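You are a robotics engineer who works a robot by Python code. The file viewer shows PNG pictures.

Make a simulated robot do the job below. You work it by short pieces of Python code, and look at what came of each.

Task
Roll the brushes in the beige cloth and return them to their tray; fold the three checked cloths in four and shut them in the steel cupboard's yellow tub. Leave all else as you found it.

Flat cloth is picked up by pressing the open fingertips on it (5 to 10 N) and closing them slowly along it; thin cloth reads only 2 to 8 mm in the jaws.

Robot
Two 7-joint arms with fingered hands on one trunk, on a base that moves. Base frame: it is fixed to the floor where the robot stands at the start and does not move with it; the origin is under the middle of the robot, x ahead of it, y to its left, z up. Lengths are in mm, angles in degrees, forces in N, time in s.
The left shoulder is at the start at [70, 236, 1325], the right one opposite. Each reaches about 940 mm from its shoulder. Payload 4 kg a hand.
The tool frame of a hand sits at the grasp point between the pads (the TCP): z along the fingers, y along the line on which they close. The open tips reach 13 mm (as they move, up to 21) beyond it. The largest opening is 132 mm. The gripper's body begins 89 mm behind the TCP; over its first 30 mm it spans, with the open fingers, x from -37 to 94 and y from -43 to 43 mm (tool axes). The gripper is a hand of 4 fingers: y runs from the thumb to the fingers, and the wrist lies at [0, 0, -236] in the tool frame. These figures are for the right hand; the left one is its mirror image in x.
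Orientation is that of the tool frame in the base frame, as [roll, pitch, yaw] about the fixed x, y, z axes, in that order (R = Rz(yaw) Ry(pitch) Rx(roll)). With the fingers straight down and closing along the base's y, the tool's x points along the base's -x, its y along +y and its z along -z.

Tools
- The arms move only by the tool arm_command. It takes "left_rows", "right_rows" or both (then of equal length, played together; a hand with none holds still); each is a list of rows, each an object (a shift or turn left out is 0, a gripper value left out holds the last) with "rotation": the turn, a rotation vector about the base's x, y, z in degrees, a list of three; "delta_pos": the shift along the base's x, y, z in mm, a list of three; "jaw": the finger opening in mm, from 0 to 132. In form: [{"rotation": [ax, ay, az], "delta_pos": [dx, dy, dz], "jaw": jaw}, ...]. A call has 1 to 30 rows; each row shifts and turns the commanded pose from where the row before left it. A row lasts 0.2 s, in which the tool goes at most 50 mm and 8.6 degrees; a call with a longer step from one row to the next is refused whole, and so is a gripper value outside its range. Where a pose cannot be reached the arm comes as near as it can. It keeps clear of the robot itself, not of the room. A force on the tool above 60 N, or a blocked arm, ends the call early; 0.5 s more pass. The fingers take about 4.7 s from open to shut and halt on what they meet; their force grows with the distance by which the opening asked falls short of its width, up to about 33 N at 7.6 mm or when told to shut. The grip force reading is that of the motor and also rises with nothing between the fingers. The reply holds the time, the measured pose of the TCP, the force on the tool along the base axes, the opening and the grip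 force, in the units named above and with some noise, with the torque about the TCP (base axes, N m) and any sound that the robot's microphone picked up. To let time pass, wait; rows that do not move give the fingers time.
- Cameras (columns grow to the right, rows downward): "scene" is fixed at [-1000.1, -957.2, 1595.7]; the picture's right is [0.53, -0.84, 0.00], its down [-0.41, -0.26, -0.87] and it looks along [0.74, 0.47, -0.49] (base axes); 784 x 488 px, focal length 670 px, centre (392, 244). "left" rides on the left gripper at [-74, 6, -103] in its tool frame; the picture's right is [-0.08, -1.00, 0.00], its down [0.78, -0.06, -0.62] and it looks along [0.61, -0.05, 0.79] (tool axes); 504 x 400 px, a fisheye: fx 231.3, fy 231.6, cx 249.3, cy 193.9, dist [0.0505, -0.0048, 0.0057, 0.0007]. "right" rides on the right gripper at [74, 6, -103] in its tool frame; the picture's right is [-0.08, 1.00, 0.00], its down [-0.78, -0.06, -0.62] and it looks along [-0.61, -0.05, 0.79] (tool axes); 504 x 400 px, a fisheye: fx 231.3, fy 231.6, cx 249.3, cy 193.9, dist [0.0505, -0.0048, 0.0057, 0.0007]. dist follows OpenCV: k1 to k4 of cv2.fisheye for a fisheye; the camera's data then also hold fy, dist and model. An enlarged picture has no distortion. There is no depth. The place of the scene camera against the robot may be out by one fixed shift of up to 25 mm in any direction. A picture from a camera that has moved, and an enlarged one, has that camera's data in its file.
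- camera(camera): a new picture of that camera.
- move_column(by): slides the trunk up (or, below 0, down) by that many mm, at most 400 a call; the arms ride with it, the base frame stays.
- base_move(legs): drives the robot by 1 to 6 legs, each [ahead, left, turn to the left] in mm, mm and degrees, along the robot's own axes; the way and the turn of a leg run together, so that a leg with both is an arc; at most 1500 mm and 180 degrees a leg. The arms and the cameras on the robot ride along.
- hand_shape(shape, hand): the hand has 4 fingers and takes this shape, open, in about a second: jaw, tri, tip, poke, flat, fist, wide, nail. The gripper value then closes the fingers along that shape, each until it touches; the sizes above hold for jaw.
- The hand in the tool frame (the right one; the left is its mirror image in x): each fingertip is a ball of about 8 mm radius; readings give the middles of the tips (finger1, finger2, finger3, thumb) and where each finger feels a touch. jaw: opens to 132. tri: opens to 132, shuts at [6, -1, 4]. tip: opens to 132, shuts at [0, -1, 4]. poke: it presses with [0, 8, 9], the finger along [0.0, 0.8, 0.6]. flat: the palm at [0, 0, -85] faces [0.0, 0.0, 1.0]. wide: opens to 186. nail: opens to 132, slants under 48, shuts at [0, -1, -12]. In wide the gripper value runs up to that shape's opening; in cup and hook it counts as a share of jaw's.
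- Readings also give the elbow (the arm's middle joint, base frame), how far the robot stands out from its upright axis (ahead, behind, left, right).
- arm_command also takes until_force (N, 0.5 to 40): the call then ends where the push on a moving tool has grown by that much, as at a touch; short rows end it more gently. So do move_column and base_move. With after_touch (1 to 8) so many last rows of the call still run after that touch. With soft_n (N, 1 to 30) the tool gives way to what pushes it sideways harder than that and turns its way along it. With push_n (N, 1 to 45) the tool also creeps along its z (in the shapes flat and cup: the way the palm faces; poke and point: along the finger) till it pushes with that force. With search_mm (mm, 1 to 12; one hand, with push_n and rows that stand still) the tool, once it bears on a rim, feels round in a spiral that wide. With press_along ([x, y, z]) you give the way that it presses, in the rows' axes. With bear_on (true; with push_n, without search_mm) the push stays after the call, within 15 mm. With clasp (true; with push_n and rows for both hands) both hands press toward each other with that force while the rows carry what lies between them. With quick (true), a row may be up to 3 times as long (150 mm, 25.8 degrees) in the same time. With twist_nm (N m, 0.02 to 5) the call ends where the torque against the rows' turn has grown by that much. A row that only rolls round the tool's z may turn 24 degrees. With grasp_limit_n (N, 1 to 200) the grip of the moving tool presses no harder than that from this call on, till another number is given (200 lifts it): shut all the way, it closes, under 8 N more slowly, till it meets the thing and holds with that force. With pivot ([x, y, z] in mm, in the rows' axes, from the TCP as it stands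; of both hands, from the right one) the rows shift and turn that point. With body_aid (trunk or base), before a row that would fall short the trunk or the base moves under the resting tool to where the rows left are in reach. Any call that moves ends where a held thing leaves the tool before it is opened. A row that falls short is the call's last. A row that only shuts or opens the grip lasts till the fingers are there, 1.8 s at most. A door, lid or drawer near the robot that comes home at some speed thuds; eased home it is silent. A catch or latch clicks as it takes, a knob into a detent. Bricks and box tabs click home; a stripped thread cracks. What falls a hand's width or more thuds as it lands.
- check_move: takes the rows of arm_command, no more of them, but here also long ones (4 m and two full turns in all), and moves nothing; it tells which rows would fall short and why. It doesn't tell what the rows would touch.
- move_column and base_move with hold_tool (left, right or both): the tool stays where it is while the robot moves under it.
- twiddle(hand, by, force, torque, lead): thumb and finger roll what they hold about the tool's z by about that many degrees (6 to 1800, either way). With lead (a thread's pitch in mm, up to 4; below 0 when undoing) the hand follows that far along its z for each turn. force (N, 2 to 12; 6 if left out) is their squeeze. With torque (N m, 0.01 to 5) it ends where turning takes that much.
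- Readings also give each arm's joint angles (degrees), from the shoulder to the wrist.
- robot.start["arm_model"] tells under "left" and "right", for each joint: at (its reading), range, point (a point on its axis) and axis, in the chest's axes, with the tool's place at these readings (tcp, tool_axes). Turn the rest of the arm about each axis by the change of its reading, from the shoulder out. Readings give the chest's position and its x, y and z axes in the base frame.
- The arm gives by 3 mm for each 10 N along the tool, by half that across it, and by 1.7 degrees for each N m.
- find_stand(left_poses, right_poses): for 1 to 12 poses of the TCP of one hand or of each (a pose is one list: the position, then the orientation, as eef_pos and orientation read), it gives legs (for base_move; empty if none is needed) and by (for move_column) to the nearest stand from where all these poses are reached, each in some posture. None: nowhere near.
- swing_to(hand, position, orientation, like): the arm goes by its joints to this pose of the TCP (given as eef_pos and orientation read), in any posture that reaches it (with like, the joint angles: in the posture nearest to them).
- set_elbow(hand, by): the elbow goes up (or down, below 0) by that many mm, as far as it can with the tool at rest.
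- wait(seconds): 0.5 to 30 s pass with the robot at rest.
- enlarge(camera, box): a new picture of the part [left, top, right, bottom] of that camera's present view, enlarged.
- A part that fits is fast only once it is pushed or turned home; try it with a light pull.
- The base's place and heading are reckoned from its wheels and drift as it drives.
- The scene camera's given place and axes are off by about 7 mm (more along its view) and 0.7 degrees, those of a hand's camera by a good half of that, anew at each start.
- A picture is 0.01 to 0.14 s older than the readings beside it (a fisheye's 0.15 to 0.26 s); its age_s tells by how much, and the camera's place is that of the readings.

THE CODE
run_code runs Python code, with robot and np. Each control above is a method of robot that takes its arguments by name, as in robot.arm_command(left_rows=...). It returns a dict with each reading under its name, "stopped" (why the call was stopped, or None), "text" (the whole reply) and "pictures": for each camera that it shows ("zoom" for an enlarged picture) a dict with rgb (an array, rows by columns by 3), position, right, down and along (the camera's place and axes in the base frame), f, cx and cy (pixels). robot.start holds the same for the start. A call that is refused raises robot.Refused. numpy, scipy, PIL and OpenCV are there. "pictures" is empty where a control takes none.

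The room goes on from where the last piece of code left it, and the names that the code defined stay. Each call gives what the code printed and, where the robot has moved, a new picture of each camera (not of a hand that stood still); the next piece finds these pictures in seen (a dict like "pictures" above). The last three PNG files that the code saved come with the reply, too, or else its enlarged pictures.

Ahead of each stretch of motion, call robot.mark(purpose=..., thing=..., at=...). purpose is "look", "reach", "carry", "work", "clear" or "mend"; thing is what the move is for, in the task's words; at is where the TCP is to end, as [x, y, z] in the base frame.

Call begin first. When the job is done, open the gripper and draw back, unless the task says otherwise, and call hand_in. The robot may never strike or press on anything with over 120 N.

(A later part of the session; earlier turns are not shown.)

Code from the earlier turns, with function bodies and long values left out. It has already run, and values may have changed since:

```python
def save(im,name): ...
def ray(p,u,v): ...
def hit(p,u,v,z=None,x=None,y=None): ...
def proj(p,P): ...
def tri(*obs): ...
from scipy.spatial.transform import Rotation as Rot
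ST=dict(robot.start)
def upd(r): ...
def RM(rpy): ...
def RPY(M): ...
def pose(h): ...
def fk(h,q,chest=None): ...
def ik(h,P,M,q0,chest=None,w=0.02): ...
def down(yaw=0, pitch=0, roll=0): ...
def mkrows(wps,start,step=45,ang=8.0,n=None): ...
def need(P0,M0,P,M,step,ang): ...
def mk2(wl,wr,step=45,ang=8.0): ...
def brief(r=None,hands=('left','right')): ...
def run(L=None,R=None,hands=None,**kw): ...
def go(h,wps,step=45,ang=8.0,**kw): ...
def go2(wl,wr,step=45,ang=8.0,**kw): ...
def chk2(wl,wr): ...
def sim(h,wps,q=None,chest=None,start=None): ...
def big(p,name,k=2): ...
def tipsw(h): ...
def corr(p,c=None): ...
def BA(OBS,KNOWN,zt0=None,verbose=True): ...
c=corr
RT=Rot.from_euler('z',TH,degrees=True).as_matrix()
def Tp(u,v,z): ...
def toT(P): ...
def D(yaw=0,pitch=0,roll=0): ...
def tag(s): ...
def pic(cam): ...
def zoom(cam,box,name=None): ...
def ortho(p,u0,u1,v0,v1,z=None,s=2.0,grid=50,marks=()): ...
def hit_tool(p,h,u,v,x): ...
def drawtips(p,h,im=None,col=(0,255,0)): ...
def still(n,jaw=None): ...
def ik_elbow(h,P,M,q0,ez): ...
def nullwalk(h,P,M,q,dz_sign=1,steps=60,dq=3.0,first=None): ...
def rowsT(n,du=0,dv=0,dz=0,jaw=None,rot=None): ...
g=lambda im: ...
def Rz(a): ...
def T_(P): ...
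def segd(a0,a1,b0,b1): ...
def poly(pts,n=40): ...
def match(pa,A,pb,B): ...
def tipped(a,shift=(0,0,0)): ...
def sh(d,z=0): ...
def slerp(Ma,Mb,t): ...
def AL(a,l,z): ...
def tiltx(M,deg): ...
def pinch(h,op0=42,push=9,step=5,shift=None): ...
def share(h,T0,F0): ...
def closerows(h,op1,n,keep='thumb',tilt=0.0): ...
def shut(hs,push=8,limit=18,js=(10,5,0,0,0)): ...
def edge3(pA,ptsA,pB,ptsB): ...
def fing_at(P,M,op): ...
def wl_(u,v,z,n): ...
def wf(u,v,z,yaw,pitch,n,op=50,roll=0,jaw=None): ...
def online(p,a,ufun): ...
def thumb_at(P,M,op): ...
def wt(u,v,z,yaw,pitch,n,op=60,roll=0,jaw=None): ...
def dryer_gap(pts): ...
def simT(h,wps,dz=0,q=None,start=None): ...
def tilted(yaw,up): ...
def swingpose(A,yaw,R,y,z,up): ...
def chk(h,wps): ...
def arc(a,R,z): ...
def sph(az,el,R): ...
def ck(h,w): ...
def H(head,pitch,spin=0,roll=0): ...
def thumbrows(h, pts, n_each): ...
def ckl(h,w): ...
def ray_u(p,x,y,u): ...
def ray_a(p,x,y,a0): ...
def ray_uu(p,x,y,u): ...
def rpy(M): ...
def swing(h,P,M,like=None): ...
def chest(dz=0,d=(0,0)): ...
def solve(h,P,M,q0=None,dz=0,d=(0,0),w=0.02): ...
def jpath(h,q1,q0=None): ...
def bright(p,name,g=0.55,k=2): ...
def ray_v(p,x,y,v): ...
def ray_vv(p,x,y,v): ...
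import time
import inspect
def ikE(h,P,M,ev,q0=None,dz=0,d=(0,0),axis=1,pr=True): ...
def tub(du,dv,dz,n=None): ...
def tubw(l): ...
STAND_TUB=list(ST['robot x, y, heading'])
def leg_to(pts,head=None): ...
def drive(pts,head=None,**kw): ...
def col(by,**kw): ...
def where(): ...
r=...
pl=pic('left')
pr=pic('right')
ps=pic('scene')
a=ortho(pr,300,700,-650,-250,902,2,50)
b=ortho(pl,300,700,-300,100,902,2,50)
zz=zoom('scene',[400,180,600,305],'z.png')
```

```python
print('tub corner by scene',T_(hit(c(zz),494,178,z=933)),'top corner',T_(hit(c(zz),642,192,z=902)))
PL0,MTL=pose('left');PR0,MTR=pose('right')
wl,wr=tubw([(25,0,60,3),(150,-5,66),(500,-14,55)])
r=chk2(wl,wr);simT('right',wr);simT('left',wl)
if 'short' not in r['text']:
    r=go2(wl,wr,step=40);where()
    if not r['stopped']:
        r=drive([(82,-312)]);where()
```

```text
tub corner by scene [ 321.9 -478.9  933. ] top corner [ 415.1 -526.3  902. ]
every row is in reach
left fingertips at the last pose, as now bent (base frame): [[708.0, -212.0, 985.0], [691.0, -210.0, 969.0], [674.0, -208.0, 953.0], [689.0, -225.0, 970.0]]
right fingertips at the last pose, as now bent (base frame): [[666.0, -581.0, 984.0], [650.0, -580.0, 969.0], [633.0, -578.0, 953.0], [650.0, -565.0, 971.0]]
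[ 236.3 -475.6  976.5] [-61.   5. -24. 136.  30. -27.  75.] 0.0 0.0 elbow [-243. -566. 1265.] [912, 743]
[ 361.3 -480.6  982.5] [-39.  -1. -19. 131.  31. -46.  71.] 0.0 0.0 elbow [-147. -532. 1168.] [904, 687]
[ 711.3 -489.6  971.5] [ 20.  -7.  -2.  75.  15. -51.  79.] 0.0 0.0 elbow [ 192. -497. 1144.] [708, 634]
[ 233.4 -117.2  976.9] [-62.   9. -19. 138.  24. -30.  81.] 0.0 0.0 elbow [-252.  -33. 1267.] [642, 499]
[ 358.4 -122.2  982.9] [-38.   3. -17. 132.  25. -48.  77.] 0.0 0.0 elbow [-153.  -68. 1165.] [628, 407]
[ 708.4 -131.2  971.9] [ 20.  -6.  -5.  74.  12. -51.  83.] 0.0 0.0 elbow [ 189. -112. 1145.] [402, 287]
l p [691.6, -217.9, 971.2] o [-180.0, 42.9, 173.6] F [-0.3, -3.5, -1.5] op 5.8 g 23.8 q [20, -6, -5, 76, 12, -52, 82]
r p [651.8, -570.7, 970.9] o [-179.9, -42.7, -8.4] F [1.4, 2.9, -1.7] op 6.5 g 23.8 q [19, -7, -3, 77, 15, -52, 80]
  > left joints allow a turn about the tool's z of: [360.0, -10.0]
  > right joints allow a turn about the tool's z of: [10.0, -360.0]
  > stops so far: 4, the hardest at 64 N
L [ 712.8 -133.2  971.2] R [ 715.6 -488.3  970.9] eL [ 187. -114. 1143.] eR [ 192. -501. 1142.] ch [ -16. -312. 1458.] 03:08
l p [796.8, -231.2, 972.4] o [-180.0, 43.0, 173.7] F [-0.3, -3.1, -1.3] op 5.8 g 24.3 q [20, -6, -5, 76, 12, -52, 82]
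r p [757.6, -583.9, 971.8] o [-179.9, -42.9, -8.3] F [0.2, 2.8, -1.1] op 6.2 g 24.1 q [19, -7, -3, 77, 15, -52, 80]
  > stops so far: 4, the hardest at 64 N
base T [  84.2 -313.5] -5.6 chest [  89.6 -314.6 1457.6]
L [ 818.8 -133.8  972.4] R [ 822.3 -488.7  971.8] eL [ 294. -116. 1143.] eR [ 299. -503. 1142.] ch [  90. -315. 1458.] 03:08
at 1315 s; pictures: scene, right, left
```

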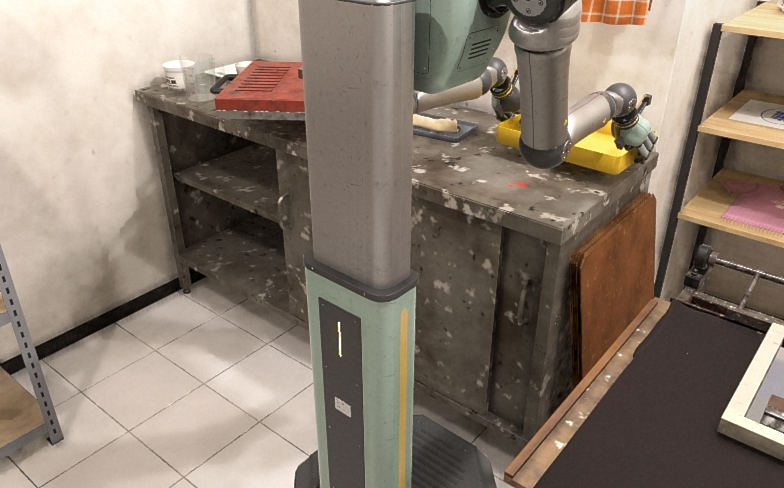

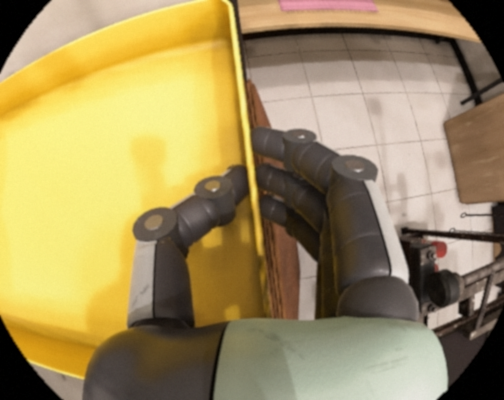

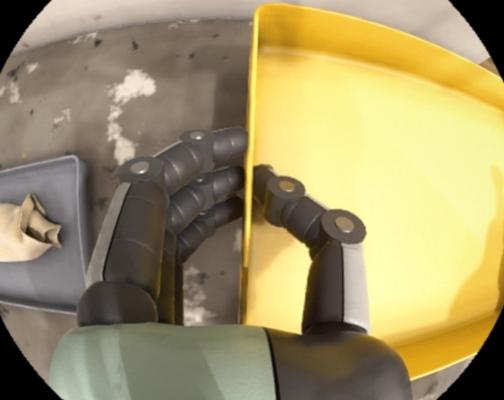

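```python
pl=pic('left');pr=pic('right')
print('tray',[T_(hit(c(pl),x,y,z=920)) for x,y in [(80,160),(90,230),(10,172)]])
print('wall/top',[T_(hit(c(pl),x,y,z=902)) for x,y in [(200,19),(100,33)]])
print('right end?',[T_(hit(c(pr),x,y,z=902)) for x,y in [(238,20),(246,70)]])
zz=zoom('scene',[490,90,690,215],'z.png');bright(pr,'r.png',0.7,2)
save(ortho(pl,650,1050,-200,150,902,2,50),'o.png')
```

```text
tray [array([835.6,  15. , 920. ]), array([775.5,  -4.3, 920. ]), array([820.8, 116. , 920. ])]
wall/top [array([1006.5,  -71.2,  902. ]), array([995.6,  51.4, 902. ])]
right end? [array([1011.6, -487.5,  902. ]), array([ 939.9, -490.8,  902. ])]
at 1315 s; pictures: z.png, r.png, o.png
```

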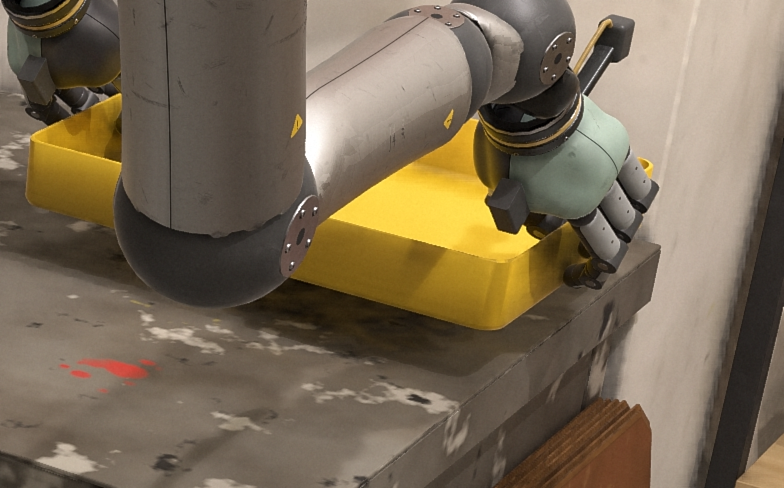

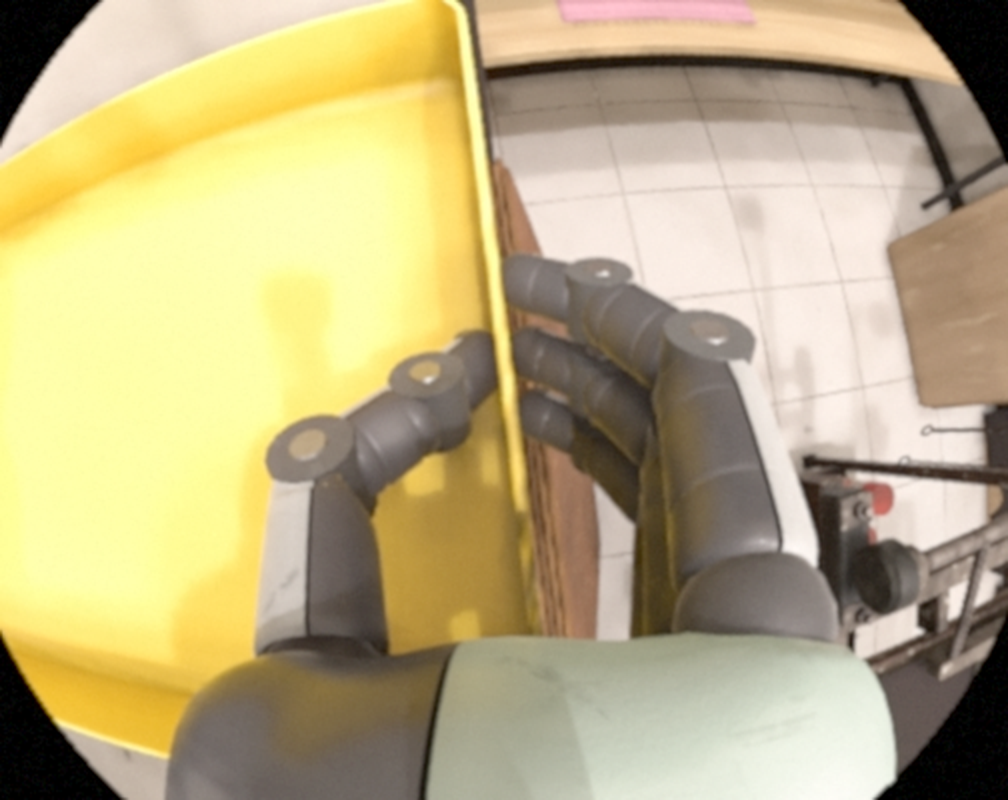

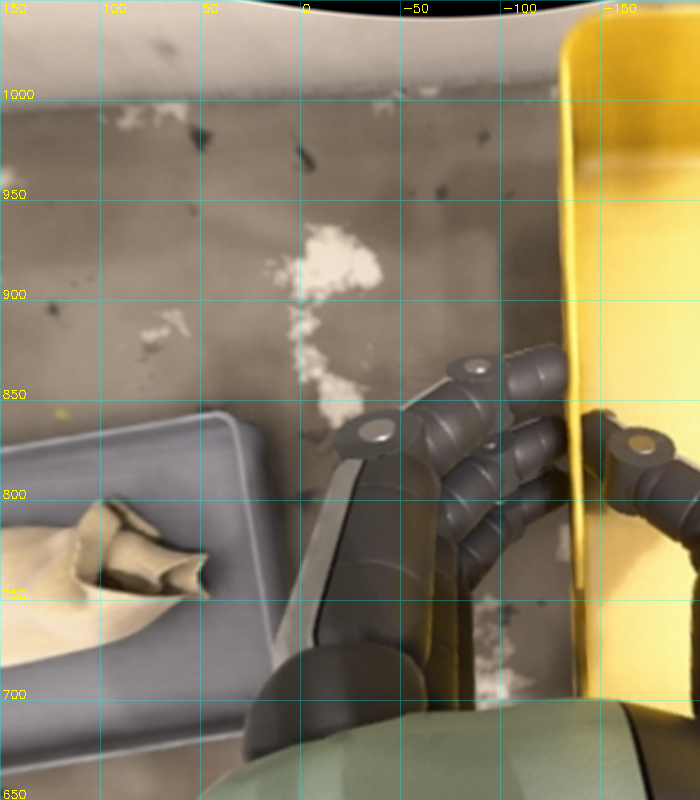

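```python
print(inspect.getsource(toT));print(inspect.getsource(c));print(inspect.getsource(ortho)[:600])
RT0=RT.copy()
def setframe(delta,off=(0,0)):
    global RT,DRIFT
    RT[:]=RT0@Rz(delta);DRIFT=(delta,np.array([off[0],off[1],0.]))
setframe(2.3,(-9,-8))
where()
```

```text
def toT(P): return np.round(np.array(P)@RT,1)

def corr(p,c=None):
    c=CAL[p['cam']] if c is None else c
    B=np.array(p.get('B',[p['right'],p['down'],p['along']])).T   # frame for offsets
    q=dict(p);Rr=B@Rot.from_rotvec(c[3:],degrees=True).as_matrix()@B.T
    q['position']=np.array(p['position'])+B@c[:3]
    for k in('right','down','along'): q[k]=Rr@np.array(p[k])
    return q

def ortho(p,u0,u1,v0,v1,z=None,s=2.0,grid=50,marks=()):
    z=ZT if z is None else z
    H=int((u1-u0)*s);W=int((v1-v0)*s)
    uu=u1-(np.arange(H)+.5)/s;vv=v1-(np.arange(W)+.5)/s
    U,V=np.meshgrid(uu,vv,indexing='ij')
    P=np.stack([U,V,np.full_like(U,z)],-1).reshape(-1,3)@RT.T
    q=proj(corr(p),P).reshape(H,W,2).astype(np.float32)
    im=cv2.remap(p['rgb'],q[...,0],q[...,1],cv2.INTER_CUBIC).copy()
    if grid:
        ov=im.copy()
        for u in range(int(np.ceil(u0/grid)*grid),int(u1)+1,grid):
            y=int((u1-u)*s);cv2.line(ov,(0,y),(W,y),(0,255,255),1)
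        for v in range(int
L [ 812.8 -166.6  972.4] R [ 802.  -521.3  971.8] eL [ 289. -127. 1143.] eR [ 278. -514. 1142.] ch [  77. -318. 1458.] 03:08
at 1315 s; pictures: none, as the robot has not moved
```

```python
def sfix(p):
    q=dict(p);A=RT@RT0.T
    q['position']=A@np.array(p['position'])+RT@DRIFT[1]
    for k in('right','down','along'): q[k]=A@np.array(p[k])
    return q
PL0,MTL=pose('left');PR0,MTR=pose('right')
Cm=(PL0+PR0)/2;Rr=Rz(1.7);d=Tp(8,35,0)
PL0=Cm+Rr@(PL0-Cm)+d;PR0=Cm+Rr@(PR0-Cm)+d;MTL=Rr@MTL;MTR=Rr@MTR
wl,wr=tubw([(0,0,-22,3)])
r=go2(wl,wr)
wl,wr=tubw([(0,0,-46,6)])
r=go2(wl,wr,until_force=3);where()
```

```text
l p [801.5, -196.1, 950.5] o [-179.9, 42.8, 175.3] F [-0.2, -1.5, -1.3] op 5.8 g 23.8 q [20, -5, -1, 72, 9, -49, 83]
r p [772.1, -549.7, 950.6] o [180.0, -42.8, -6.5] F [0.0, 1.3, -1.4] op 6.2 g 23.6 q [22, -9, -4, 69, 15, -47, 80]
  > left joints allow a turn about the tool's z of: [360.0, -10.0]
  > right joints allow a turn about the tool's z of: [0.0, -360.0]
  > stops so far: 4, the hardest at 64 N
STOPPED: stopped in row 6 (right hand): the force on the tool changed by as much as was asked; the commanded pose now lies on the row's line, as far along as the tool got
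l p [801.7, -196.5, 931.4] o [179.7, 43.1, 175.2] F [0.1, -0.9, -1.4] op 5.8 g 24.4 q [20, -5, -1, 69, 9, -45, 83]
r p [774.2, -549.6, 932.2] o [-179.7, -43.1, -6.7] F [0.1, 0.9, -1.2] op 6.2 g 24.2 q [22, -9, -3, 66, 14, -44, 81]
  > left joints allow a turn about the tool's z of: [360.0, -10.0]
  > right joints allow a turn about the tool's z of: [0.0, -360.0]
  > stops so far: 4, the hardest at 64 N
  > stopped in row 6 (right hand): the force on the tool changed by as much as was asked; the commanded pose now lies on the row's line, as far along as the tool got
L [ 814.9 -131.6  931.4] R [ 815.8 -485.7  932.2] eL [ 292. -119. 1143.] eR [ 295. -501. 1152.] ch [  76. -318. 1458.] 03:09
at 1319 s; pictures: scene, right, left
```

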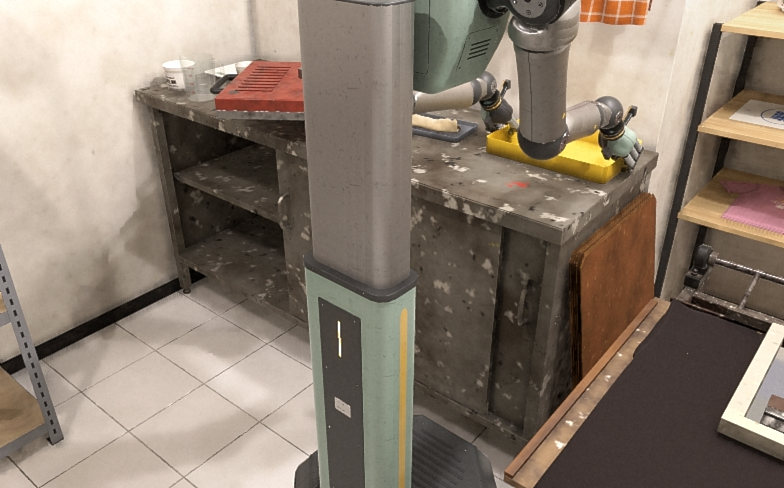

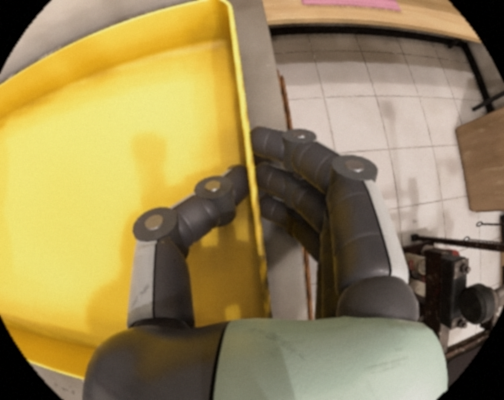

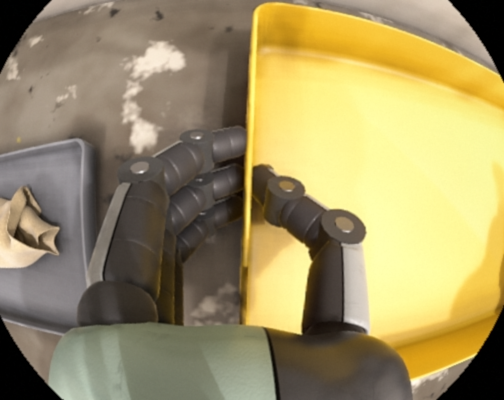

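```python
def Ry_(a): return Rot.from_euler('y',a,degrees=True).as_matrix()
def G(h,pitch,toe=14,head=0):
    M=H(head,pitch,-90)
    for s in(1,-1):
        A=M@Ry_(s*toe);zv=(RT@Rz(head)).T@A[:,2]
        if (zv[1]<=1e-9 if h=='left' else zv[1]>=-1e-9): return A
print(toT(G('left',120)[:,1]*100),toT(G('left',120)[:,2]*100),toT(G('left',120)[:,0]*100))
PL,ML=pose('left');PR,MR=pose('right')
wl=[(PL+[0,0,60],ML,30,3),(Tp(730,-190,1080),H(-5,72,-40),45),(Tp(720,-262,1190),G('left',112),50)]
wr=[(PR+[0,0,60],MR,30,3),(Tp(730,-480,1080),H(5,72,220),45),(Tp(720,-448,1190),G('right',112),50)]
r=chk2(wl,wr);simT('left',wl+[(Tp(880,-265,1285),G('left',130))]);simT('right',wr+[(Tp(880,-445,1285),G('right',130))])
```

```text
[-50.    0.   86.6] [ 84.  -24.2  48.5] [21.  97.  12.1]
every row is in reach
left fingertips at the last pose, as now bent (base frame): [[690.0, -342.0, 1194.0], [697.0, -320.0, 1197.0], [704.0, -298.0, 1199.0], [702.0, -320.0, 1182.0]]
right fingertips at the last pose, as now bent (base frame): [[679.0, -481.0, 1196.0], [682.0, -504.0, 1199.0], [685.0, -526.0, 1202.0], [685.0, -505.0, 1183.0]]
[ 814.9 -131.6  991.4] [ 20.  -5.  -3.  78.  11. -55.  82.] 0.0 0.0 elbow [ 296. -117. 1143.] [334, 286]
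[ 730. -190. 1080.] [  1.  12. -26. 105.  21. -32.  57.] 0.0 0.0 elbow [ 183.  -26. 1115.] [351, 290]
[ 720. -262. 1190.] [ 10.  18. -46.  94.  36.  12.  12.] 0.0 0.0 elbow [ 229.    2. 1128.] [302, 274]
[ 880. -265. 1285.] [ 37.   3. -38.  52.  31.  37.  20.] 0.1 0.0 elbow [ 379.  -90. 1195.] [295, 291]
[ 815.8 -485.7  992.2] [ 22.  -9.  -5.  75.  17. -53.  79.] 0.0 0.0 elbow [ 298. -501. 1151.] [676, 639]
[ 730. -480. 1080.] [  0.  12. -21. 105.  13. -31.  59.] 0.0 0.0 elbow [ 169. -615. 1116.] [820, 648]
[ 720. -448. 1190.] [  6.  22. -37.  97.  27.  15.  16.] 0.0 0.0 elbow [ 196. -670. 1134.] [852, 647]
[ 880. -445. 1285.] [ 36.   7. -32.  55.  23.  39.  20.] 0.1 0.0 elbow [ 363. -584. 1191.] [748, 682]
at 1319 s; pictures: scene
```

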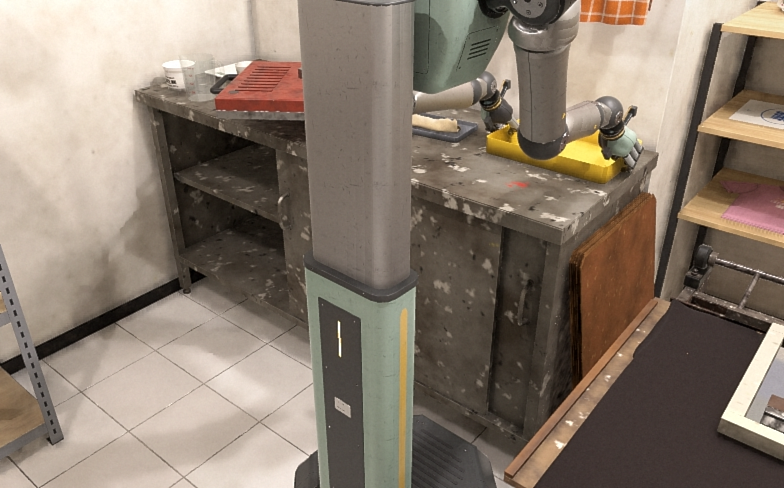

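```python
robot.mark(purpose='clear',thing='yellow tub',at=[float(x) for x in PR+[0,0,60]])
r=run(L=still(1,26),R=still(1,26))
robot.mark(purpose='reach',thing='orange checked cloth',at=[float(x) for x in Tp(880,-445,1285)])
r=go2(wl,wr);where()
pl=pic('left');pr=pic('right');big(pl,'l.png');big(pr,'r.png')
```

```text
l p [801.3, -195.9, 931.3] o [179.6, 43.2, 175.1] F [0.0, 0.0, -0.2] op 25.8 g 0.1 q [20, -5, -1, 69, 9, -45, 83]
r p [773.5, -550.4, 932.6] o [-179.6, -43.1, -6.8] F [0.0, 0.4, 1.0] op 25.0 g 0.1 q [22, -9, -3, 66, 14, -44, 81]
  > left joints allow a turn about the tool's z of: [360.0, -10.0]
  > right joints allow a turn about the tool's z of: [0.0, -360.0]
  > stops so far: 4, the hardest at 64 N
l p [697.0, -319.5, 1190.2] o [68.7, -4.8, 72.5] F [0.3, -0.8, -0.6] op 49.8 g 0.0 q [10, 18, -46, 94, 37, 12, 13]
r p [682.5, -504.4, 1189.7] o [68.4, 5.3, 98.1] F [1.7, -1.8, 1.3] op 48.2 g 0.0 q [6, 23, -38, 96, 28, 15, 16]
  > left joints allow a turn about the tool's z of: [200.0, -180.0]
  > right joints allow a turn about the tool's z of: [180.0, -210.0]
  > stops so far: 4, the hardest at 64 N
L [ 720.4 -262.6 1190.2] R [ 720.8 -448.  1189.7] eL [ 226.    2. 1130.] eR [ 197. -672. 1134.] ch [  74. -318. 1457.] 03:10
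at 1325 s; pictures: scene, right, left, l.png, r.png
```

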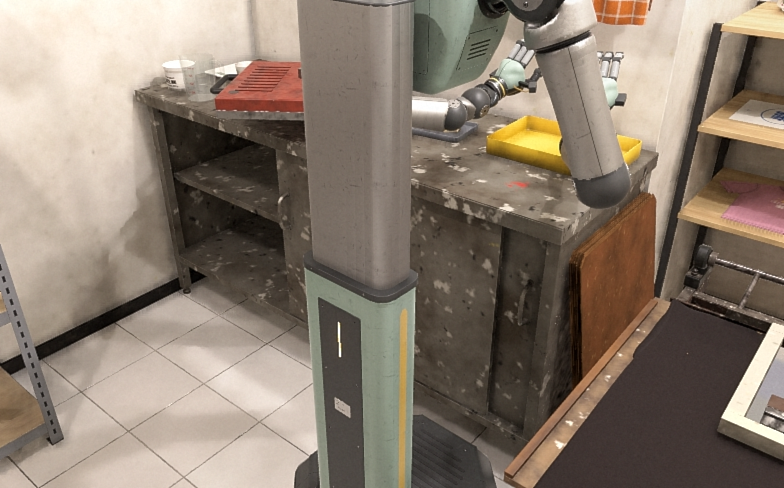

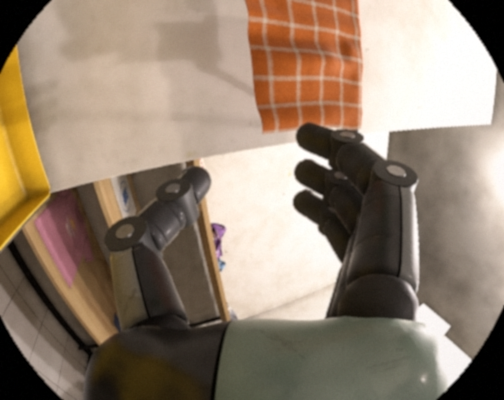

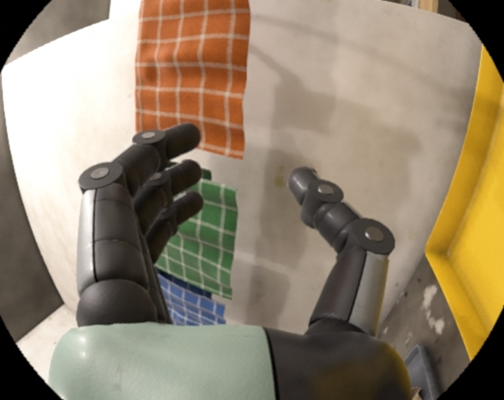

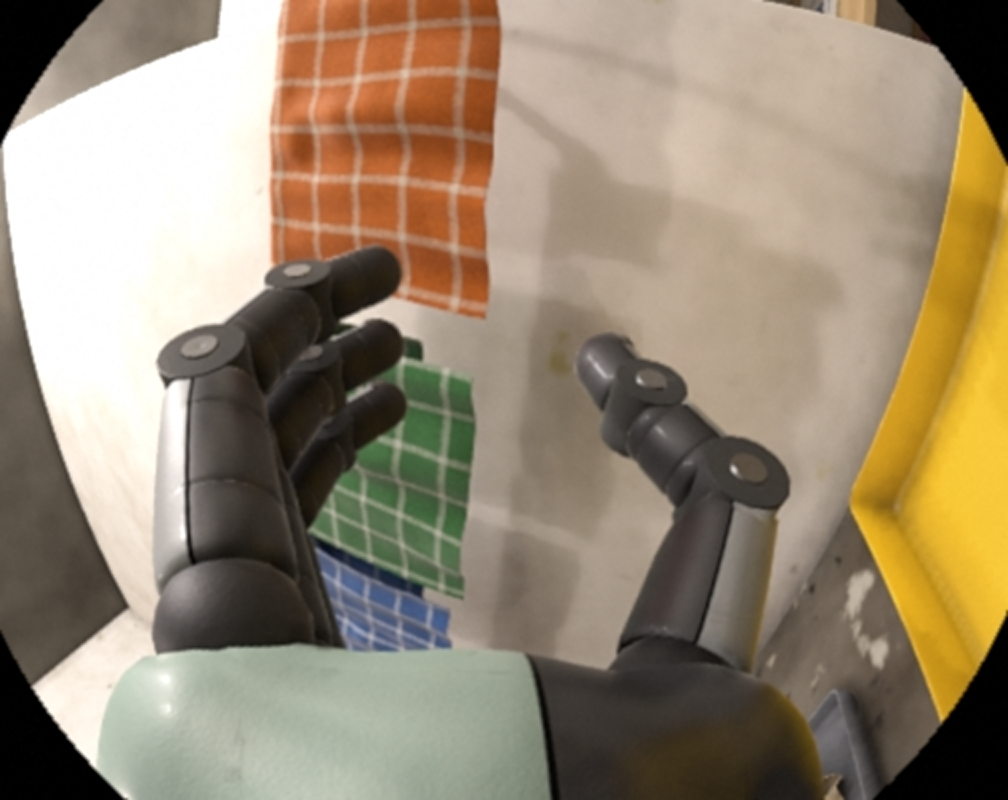

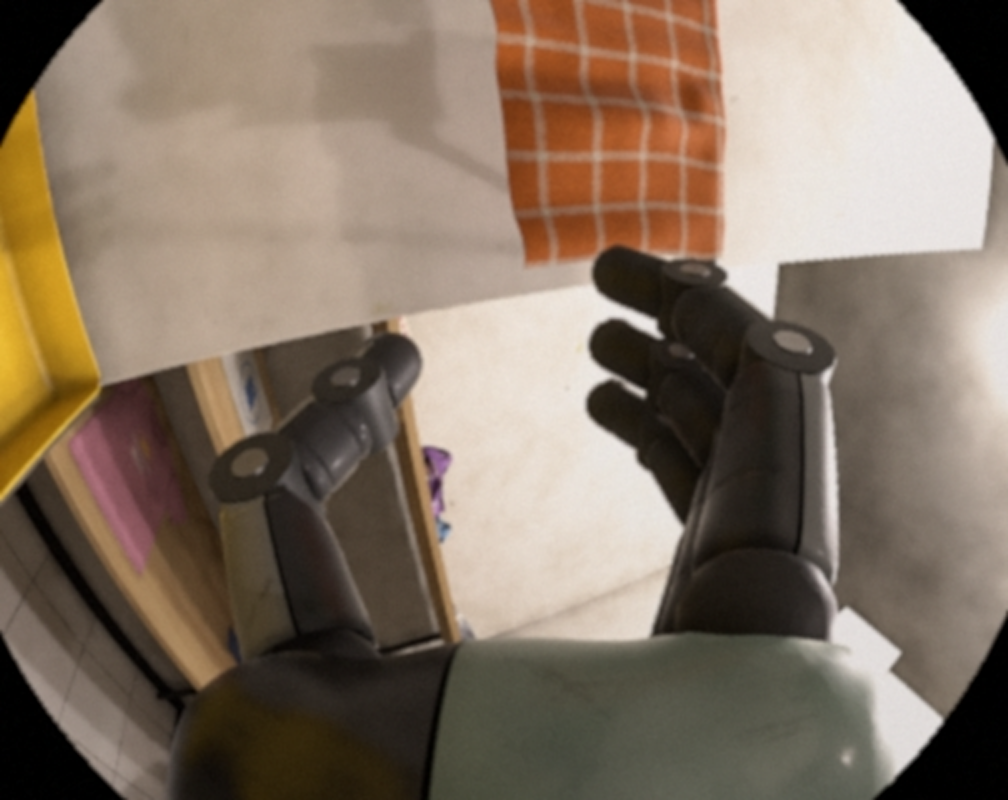

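```python
ps=sfix(pic('scene'))
print('BR',tri((c(pr),262.7,133),(c(ps),645,24.5)))
print('BL',tri((c(pl),243,159),(c(ps),561.5,21)))
zl=zoom('left',[120,0,280,170],'zl.png');zr=zoom('right',[230,0,390,160],'zr.png')
```

```text
BR (array([ 851.8, -528.9, 1269.4]), [6.6, 6.6])
BL (array([ 854.9, -304.3, 1250.2]), [7.7, 7.7])
at 1325 s; pictures: zl.png, zr.png
```

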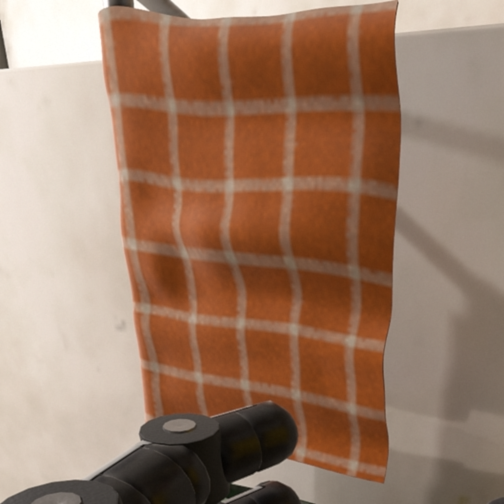

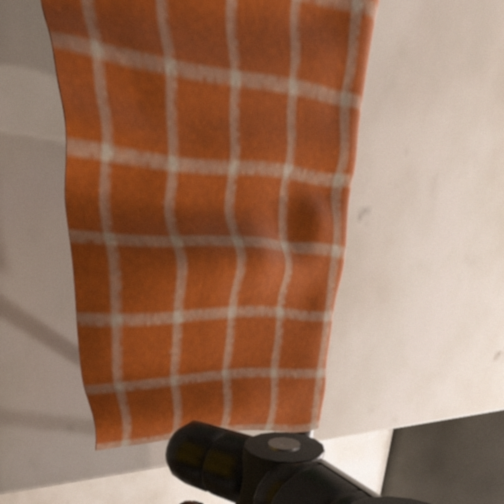

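```python
def triT(*o):
    P,e=tri(*o);return T_(P),e
for n,a,b in [('BR',(398,3),(96,449)),('L1H1',(356,103),(119,386)),('L2H1',(354,186),(114,319)),('L3H1',(355,271),(110,240)),('L4H1',(351,340),(105,154)),('L5H1',(354,406),(96,47)),('L3H2',(289,263),(177,241)),('L3H3',(232,256),(236,241)),('L3H4',(181,250),(284,245)),('L3H5',(128,243),(338,250)),('L1H5',(115,101),(320,372)),('TR',(102,10),(317,429))]:
    print(n,triT((c(zl),*a),(c(zr),*b)))
print(T_([851.8,-528.9,1269.4]),T_([854.9,-304.3,1250.2]))
def hitu(p,x,y,u):
    o,d=ray(c(p),x,y);o=RT.T@o;d=RT.T@d;return (o+d*(u-o[0])/d[0]).round(1)
for u in(870,885,900): print(u,hitu(zl,385,483,u),'green',hitu(pl,236,189,u),hitu(pl,232,299,u),'blue',hitu(pl,224,304,u))
```

```text
BR (array([ 897.5, -456.2, 1274.7]), [1.7, 1.7])
L1H1 (array([ 894.2, -418.8, 1292.4]), [0.7, 0.7])
L2H1 (array([ 886.5, -381.7, 1287.3]), [0.1, 0.1])
L3H1 (array([ 888.7, -342.9, 1286.6]), [0.9, 0.9])
L4H1 (array([ 885. , -306.7, 1284.7]), [0.1, 0.1])
L5H1 (array([ 878.4, -270.1, 1278.1]), [0.4, 0.4])
L3H2 (array([ 883. , -344.6, 1326.3]), [0.6, 0.6])
L3H3 (array([ 876.4, -346. , 1361.7]), [0.8, 0.8])
L3H4 (array([ 876.5, -348. , 1398.4]), [0.0, 0.0])
L3H5 (array([ 876.9, -350.8, 1441.7]), [0.6, 0.6])
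L1H5 (array([ 882.2, -422.6, 1444.4]), [1.6, 1.6])
TR (array([ 882.5, -462. , 1447.5]), [2.8, 2.8])
[ 891.5 -458.9 1269.4] [ 876.6 -234.8 1250.2]
870 [ 870.  -228.3 1250.4] green [ 870.  -186.6 1257.4] [ 870.    29.7 1252.5] blue [ 870.    53.3 1268.1]
885 [ 885.  -223.7 1256.1] green [ 885.  -179.6 1263.4] [ 885.    49.2 1258.3] blue [ 885.    74.2 1274.9]
900 [ 900.  -219.  1261.8] green [ 900.  -172.5 1269.5] [ 900.    68.7 1264.1] blue [ 900.    95.  1281.6]
at 1325 s; pictures: none, as the robot has not moved
```

```python
def approach(A,B,pitch=135,op=56,back=70):
    ML=G('left',pitch);MR=G('right',pitch);dz=H(0,pitch,-90)[:,2]
    wl=[(Tp(*A)-back*dz,ML,op),(Tp(*A)-4*dz,ML,op,3)];wr=[(Tp(*B)-back*dz,MR,op),(Tp(*B)-4*dz,MR,op,3)]
    return wl,wr
wl,wr=approach((879,-252,1283),(894,-434,1299))
r=chk2(wl,wr)
if 'short' not in r['text']:
    r=go2(wl,wr);where()
    pl=pic('left');pr=pic('right');big(pl,'l.png');big(pr,'r.png');zz=zoom('scene',[530,0,690,100],'z.png')
```

```text
every row is in reach
left fingertips at the last pose, as now bent (base frame): [[827.0, -343.0, 1303.0], [833.0, -321.0, 1307.0], [839.0, -299.0, 1311.0], [880.0, -325.0, 1258.0]]
right fingertips at the last pose, as now bent (base frame): [[832.0, -478.0, 1319.0], [834.0, -501.0, 1322.0], [837.0, -523.0, 1326.0], [880.0, -505.0, 1274.0]]
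l p [853.1, -322.2, 1280.1] o [45.6, -9.9, 75.4] F [-0.1, -0.6, -0.7] op 55.0 g 0.1 q [39, 1, -35, 44, 33, 48, 21]
r p [853.6, -504.0, 1295.7] o [45.8, 9.9, 95.5] F [1.1, -1.5, 1.8] op 55.0 g 0.0 q [41, 2, -30, 44, 24, 49, 19]
  > left joints allow a turn about the tool's z of: [220.0, -230.0]
  > right joints allow a turn about the tool's z of: [220.0, -220.0]
  > stops so far: 4, the hardest at 64 N
L [ 876.2 -252.7 1280.1] R [ 891.3 -433.9 1295.7] eL [ 382. -102. 1203.] eR [ 385. -557. 1213.] ch [  77. -318. 1457.] 03:11
at 1327 s; pictures: scene, right, left, l.png, r.png, z.png
```

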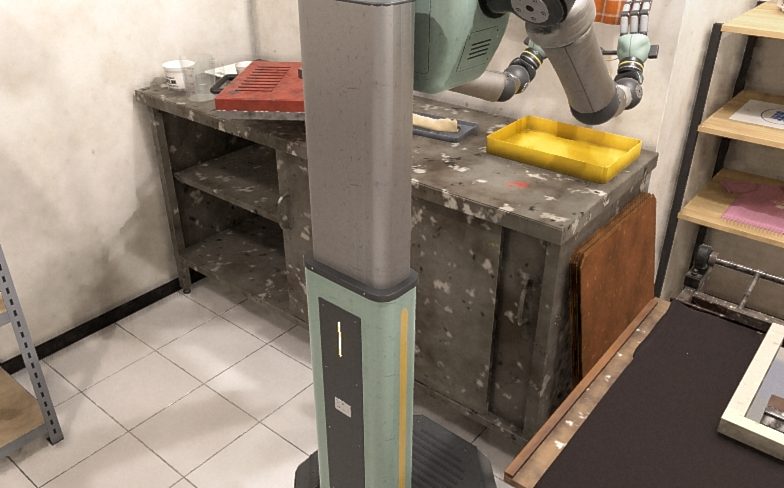

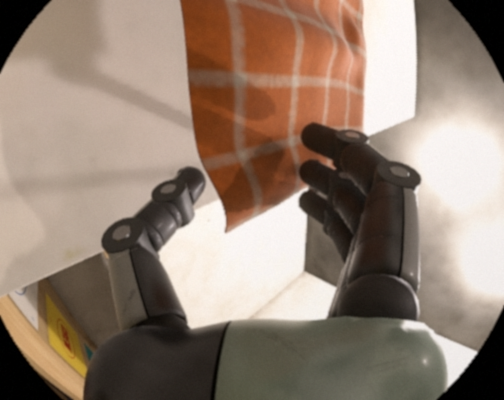

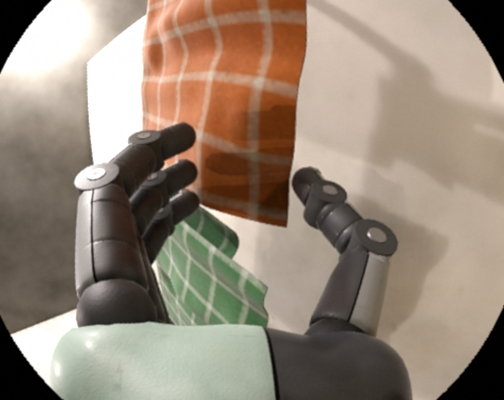

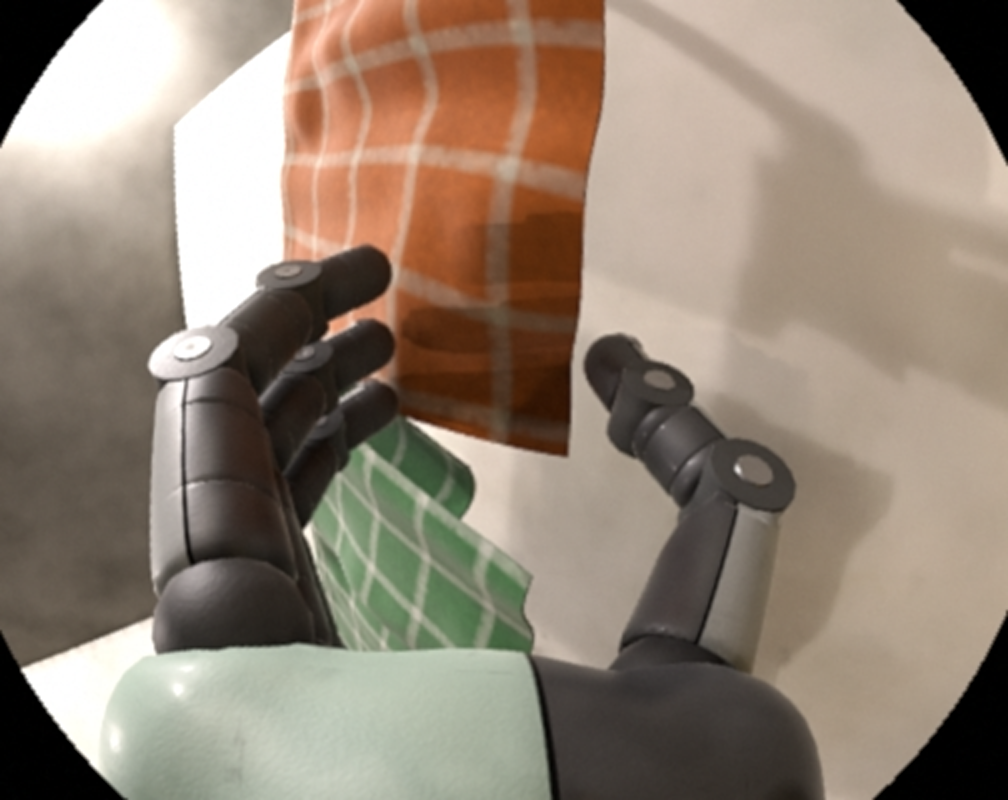

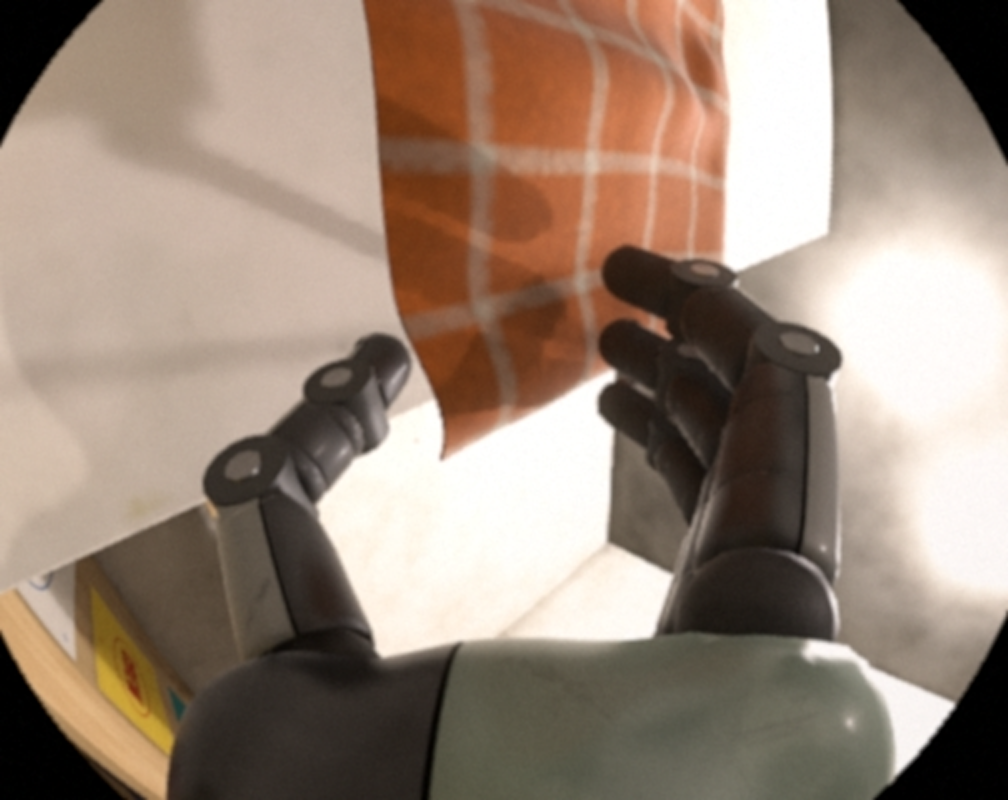

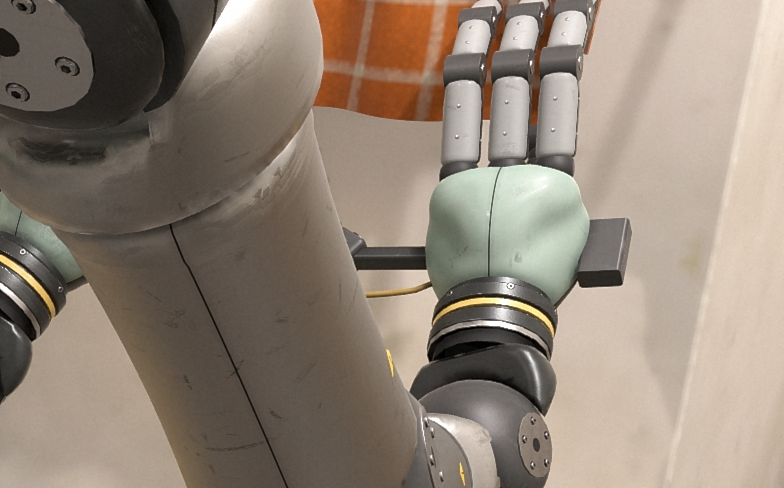

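```python
def intool(h,P):
    p,M=pose(h);return (M.T@(np.array(P)-p)).round(1)
for h,o in (('left',((c(zl),385,483),(c(pl),284,228))),('right',((c(zr),96,449),(c(pr),221.5,230))),('left',((c(zl),354,406),(c(pl),249,156))),('right',((c(zr),119,386),(c(pr),242,155)))):
    P,e=tri(*o);print(h,T_(P),e,intool(h,P))
```

```text
left [ 896.6 -221.  1262.6] [2.2, 2.2] [ 31.3 -26.8  -5.8]
right [ 891.  -455.4 1273. ] [0.7, 0.7] [-16.9 -15.8 -21. ]
left [ 866.  -271.2 1271.5] [0.8, 0.8] [-21.1   1.1  -8.4]
right [ 890.6 -418.6 1291.5] [0.1, 0.1] [15.7 -2.5  0.4]
at 1327 s; pictures: none, as the robot has not moved
```

```python
r=run(L=still(1,20)+still(1,6)+still(2,0),R=still(1,20)+still(1,6)+still(2,0),grasp_limit_n=12)
print(ST['left_touch'],ST['right_touch'])
wl=[(Tp(790,-254,1315),G('left',115),None,3),(Tp(700,-254,1345),G('left',95),None,3)]
wr=[(Tp(797,-436,1322),G('right',115),None,3),(Tp(700,-436,1345),G('right',95),None,3)]
r=chk2(wl,wr)
```

```text
l p [853.7, -321.5, 1279.6] o [45.7, -9.9, 75.4] F [0.1, -0.5, -0.2] op 8.2 g 12.6 q [39, 1, -35, 44, 32, 48, 21]
r p [853.9, -504.1, 1295.8] o [45.9, 9.9, 95.5] F [1.1, -1.9, 3.1] op 8.5 g 12.2 q [41, 2, -30, 44, 24, 49, 19]
  > left joints allow a turn about the tool's z of: [220.0, -230.0]
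  > right joints allow a turn about the tool's z of: [220.0, -220.0]
  > stops so far: 4, the hardest at 64 N
[[-23.1, 0.7, 3.0], [-0.3, 0.1, 3.2], [23.2, 0.1, 3.0], [0.5, -3.0, 2.3]] [None, None, [-27.8, 19.1, 14.1], None]
every row is in reach
left fingertips at the last pose, as now bent (base frame): [[671.0, -332.0, 1352.0], [679.0, -311.0, 1357.0], [686.0, -288.0, 1353.0], [677.0, -309.0, 1339.0]]
right fingertips at the last pose, as now bent (base frame): [[661.0, -467.0, 1353.0], [665.0, -490.0, 1356.0], [668.0, -512.0, 1354.0], [663.0, -490.0, 1339.0]]
at 1330 s; pictures: scene, right, left
```

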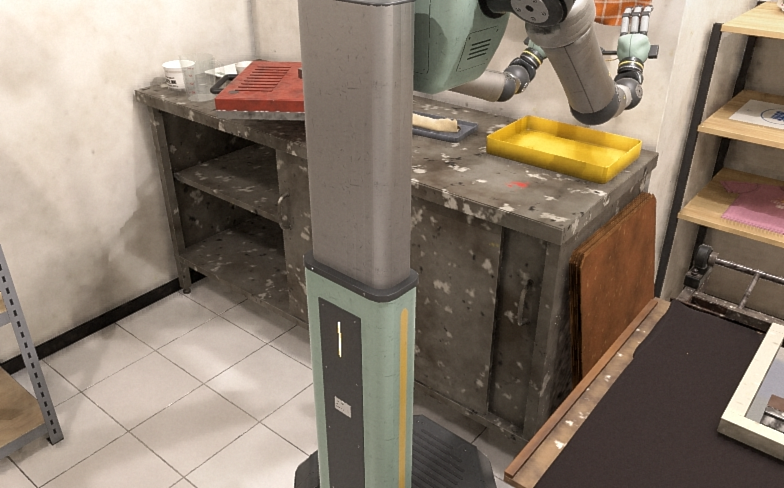

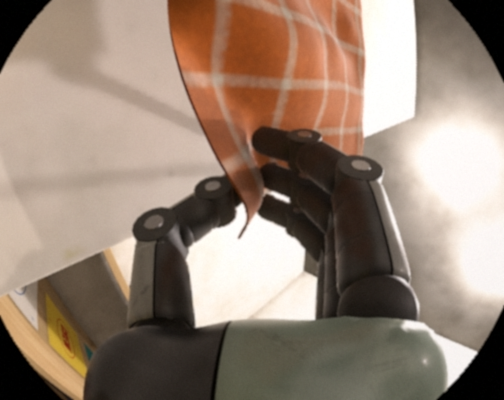

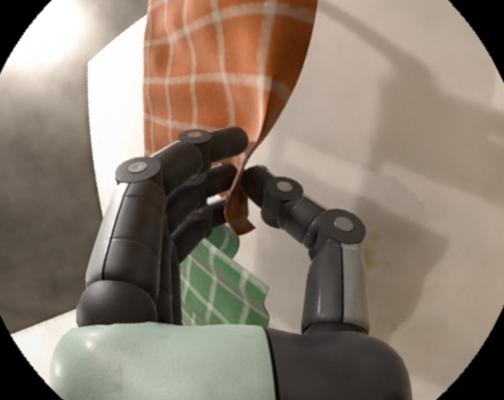

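```python
robot.mark(purpose='carry',thing='orange checked cloth',at=[float(x) for x in Tp(470,-436,1260)])
r=go2(wl,wr,step=35);where()
```

```text
l p [676.0, -309.4, 1345.6] o [85.1, -1.4, 71.1] F [0.5, -1.0, -0.8] op 2.0 g 11.9 q [19, 26, -44, 128, 35, -39, 8]
r p [662.0, -490.3, 1345.6] o [85.6, 1.1, 99.6] F [1.2, -1.3, 0.7] op 0.0 g 12.6 q [16, 31, -36, 129, 22, -38, 19]
  > left joints allow a turn about the tool's z of: [190.0, -180.0]
  > right joints allow a turn about the tool's z of: [170.0, -200.0]
  > stops so far: 4, the hardest at 64 N
L [ 698.6 -254.2 1345.6] R [ 699.2 -435.6 1345.6] eL [ 275.   44. 1160.] eR [ 242. -718. 1168.] ch [  74. -318. 1457.] 03:12
at 1333 s; pictures: scene, right, left
```

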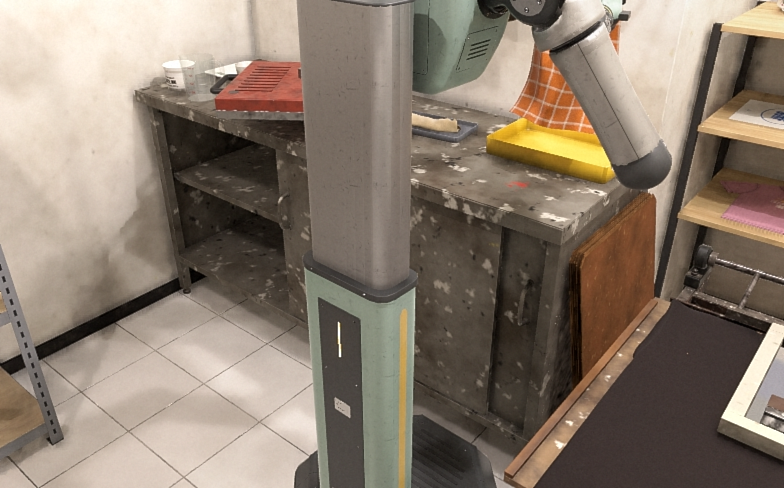

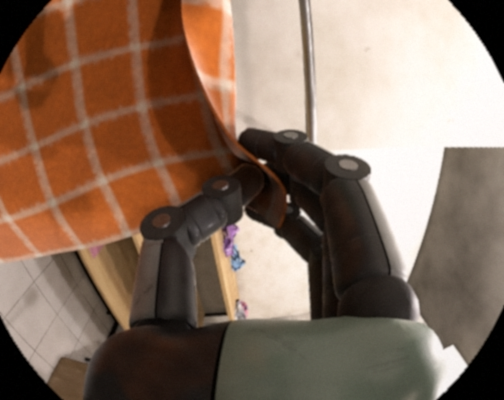

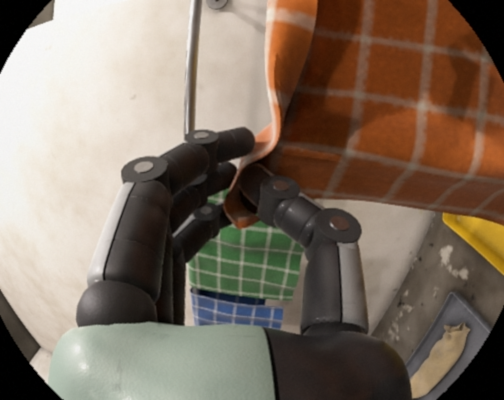

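```python
r=upd(robot.wait(seconds=1.0))
zz=sfix(zoom('scene',[470,20,690,200],'z.png'))
ps=sfix(pic('scene'))
print(zz['rgb'].shape)
```

```text
(488, 784, 3)
at 1338 s; pictures: scene, z.png
```

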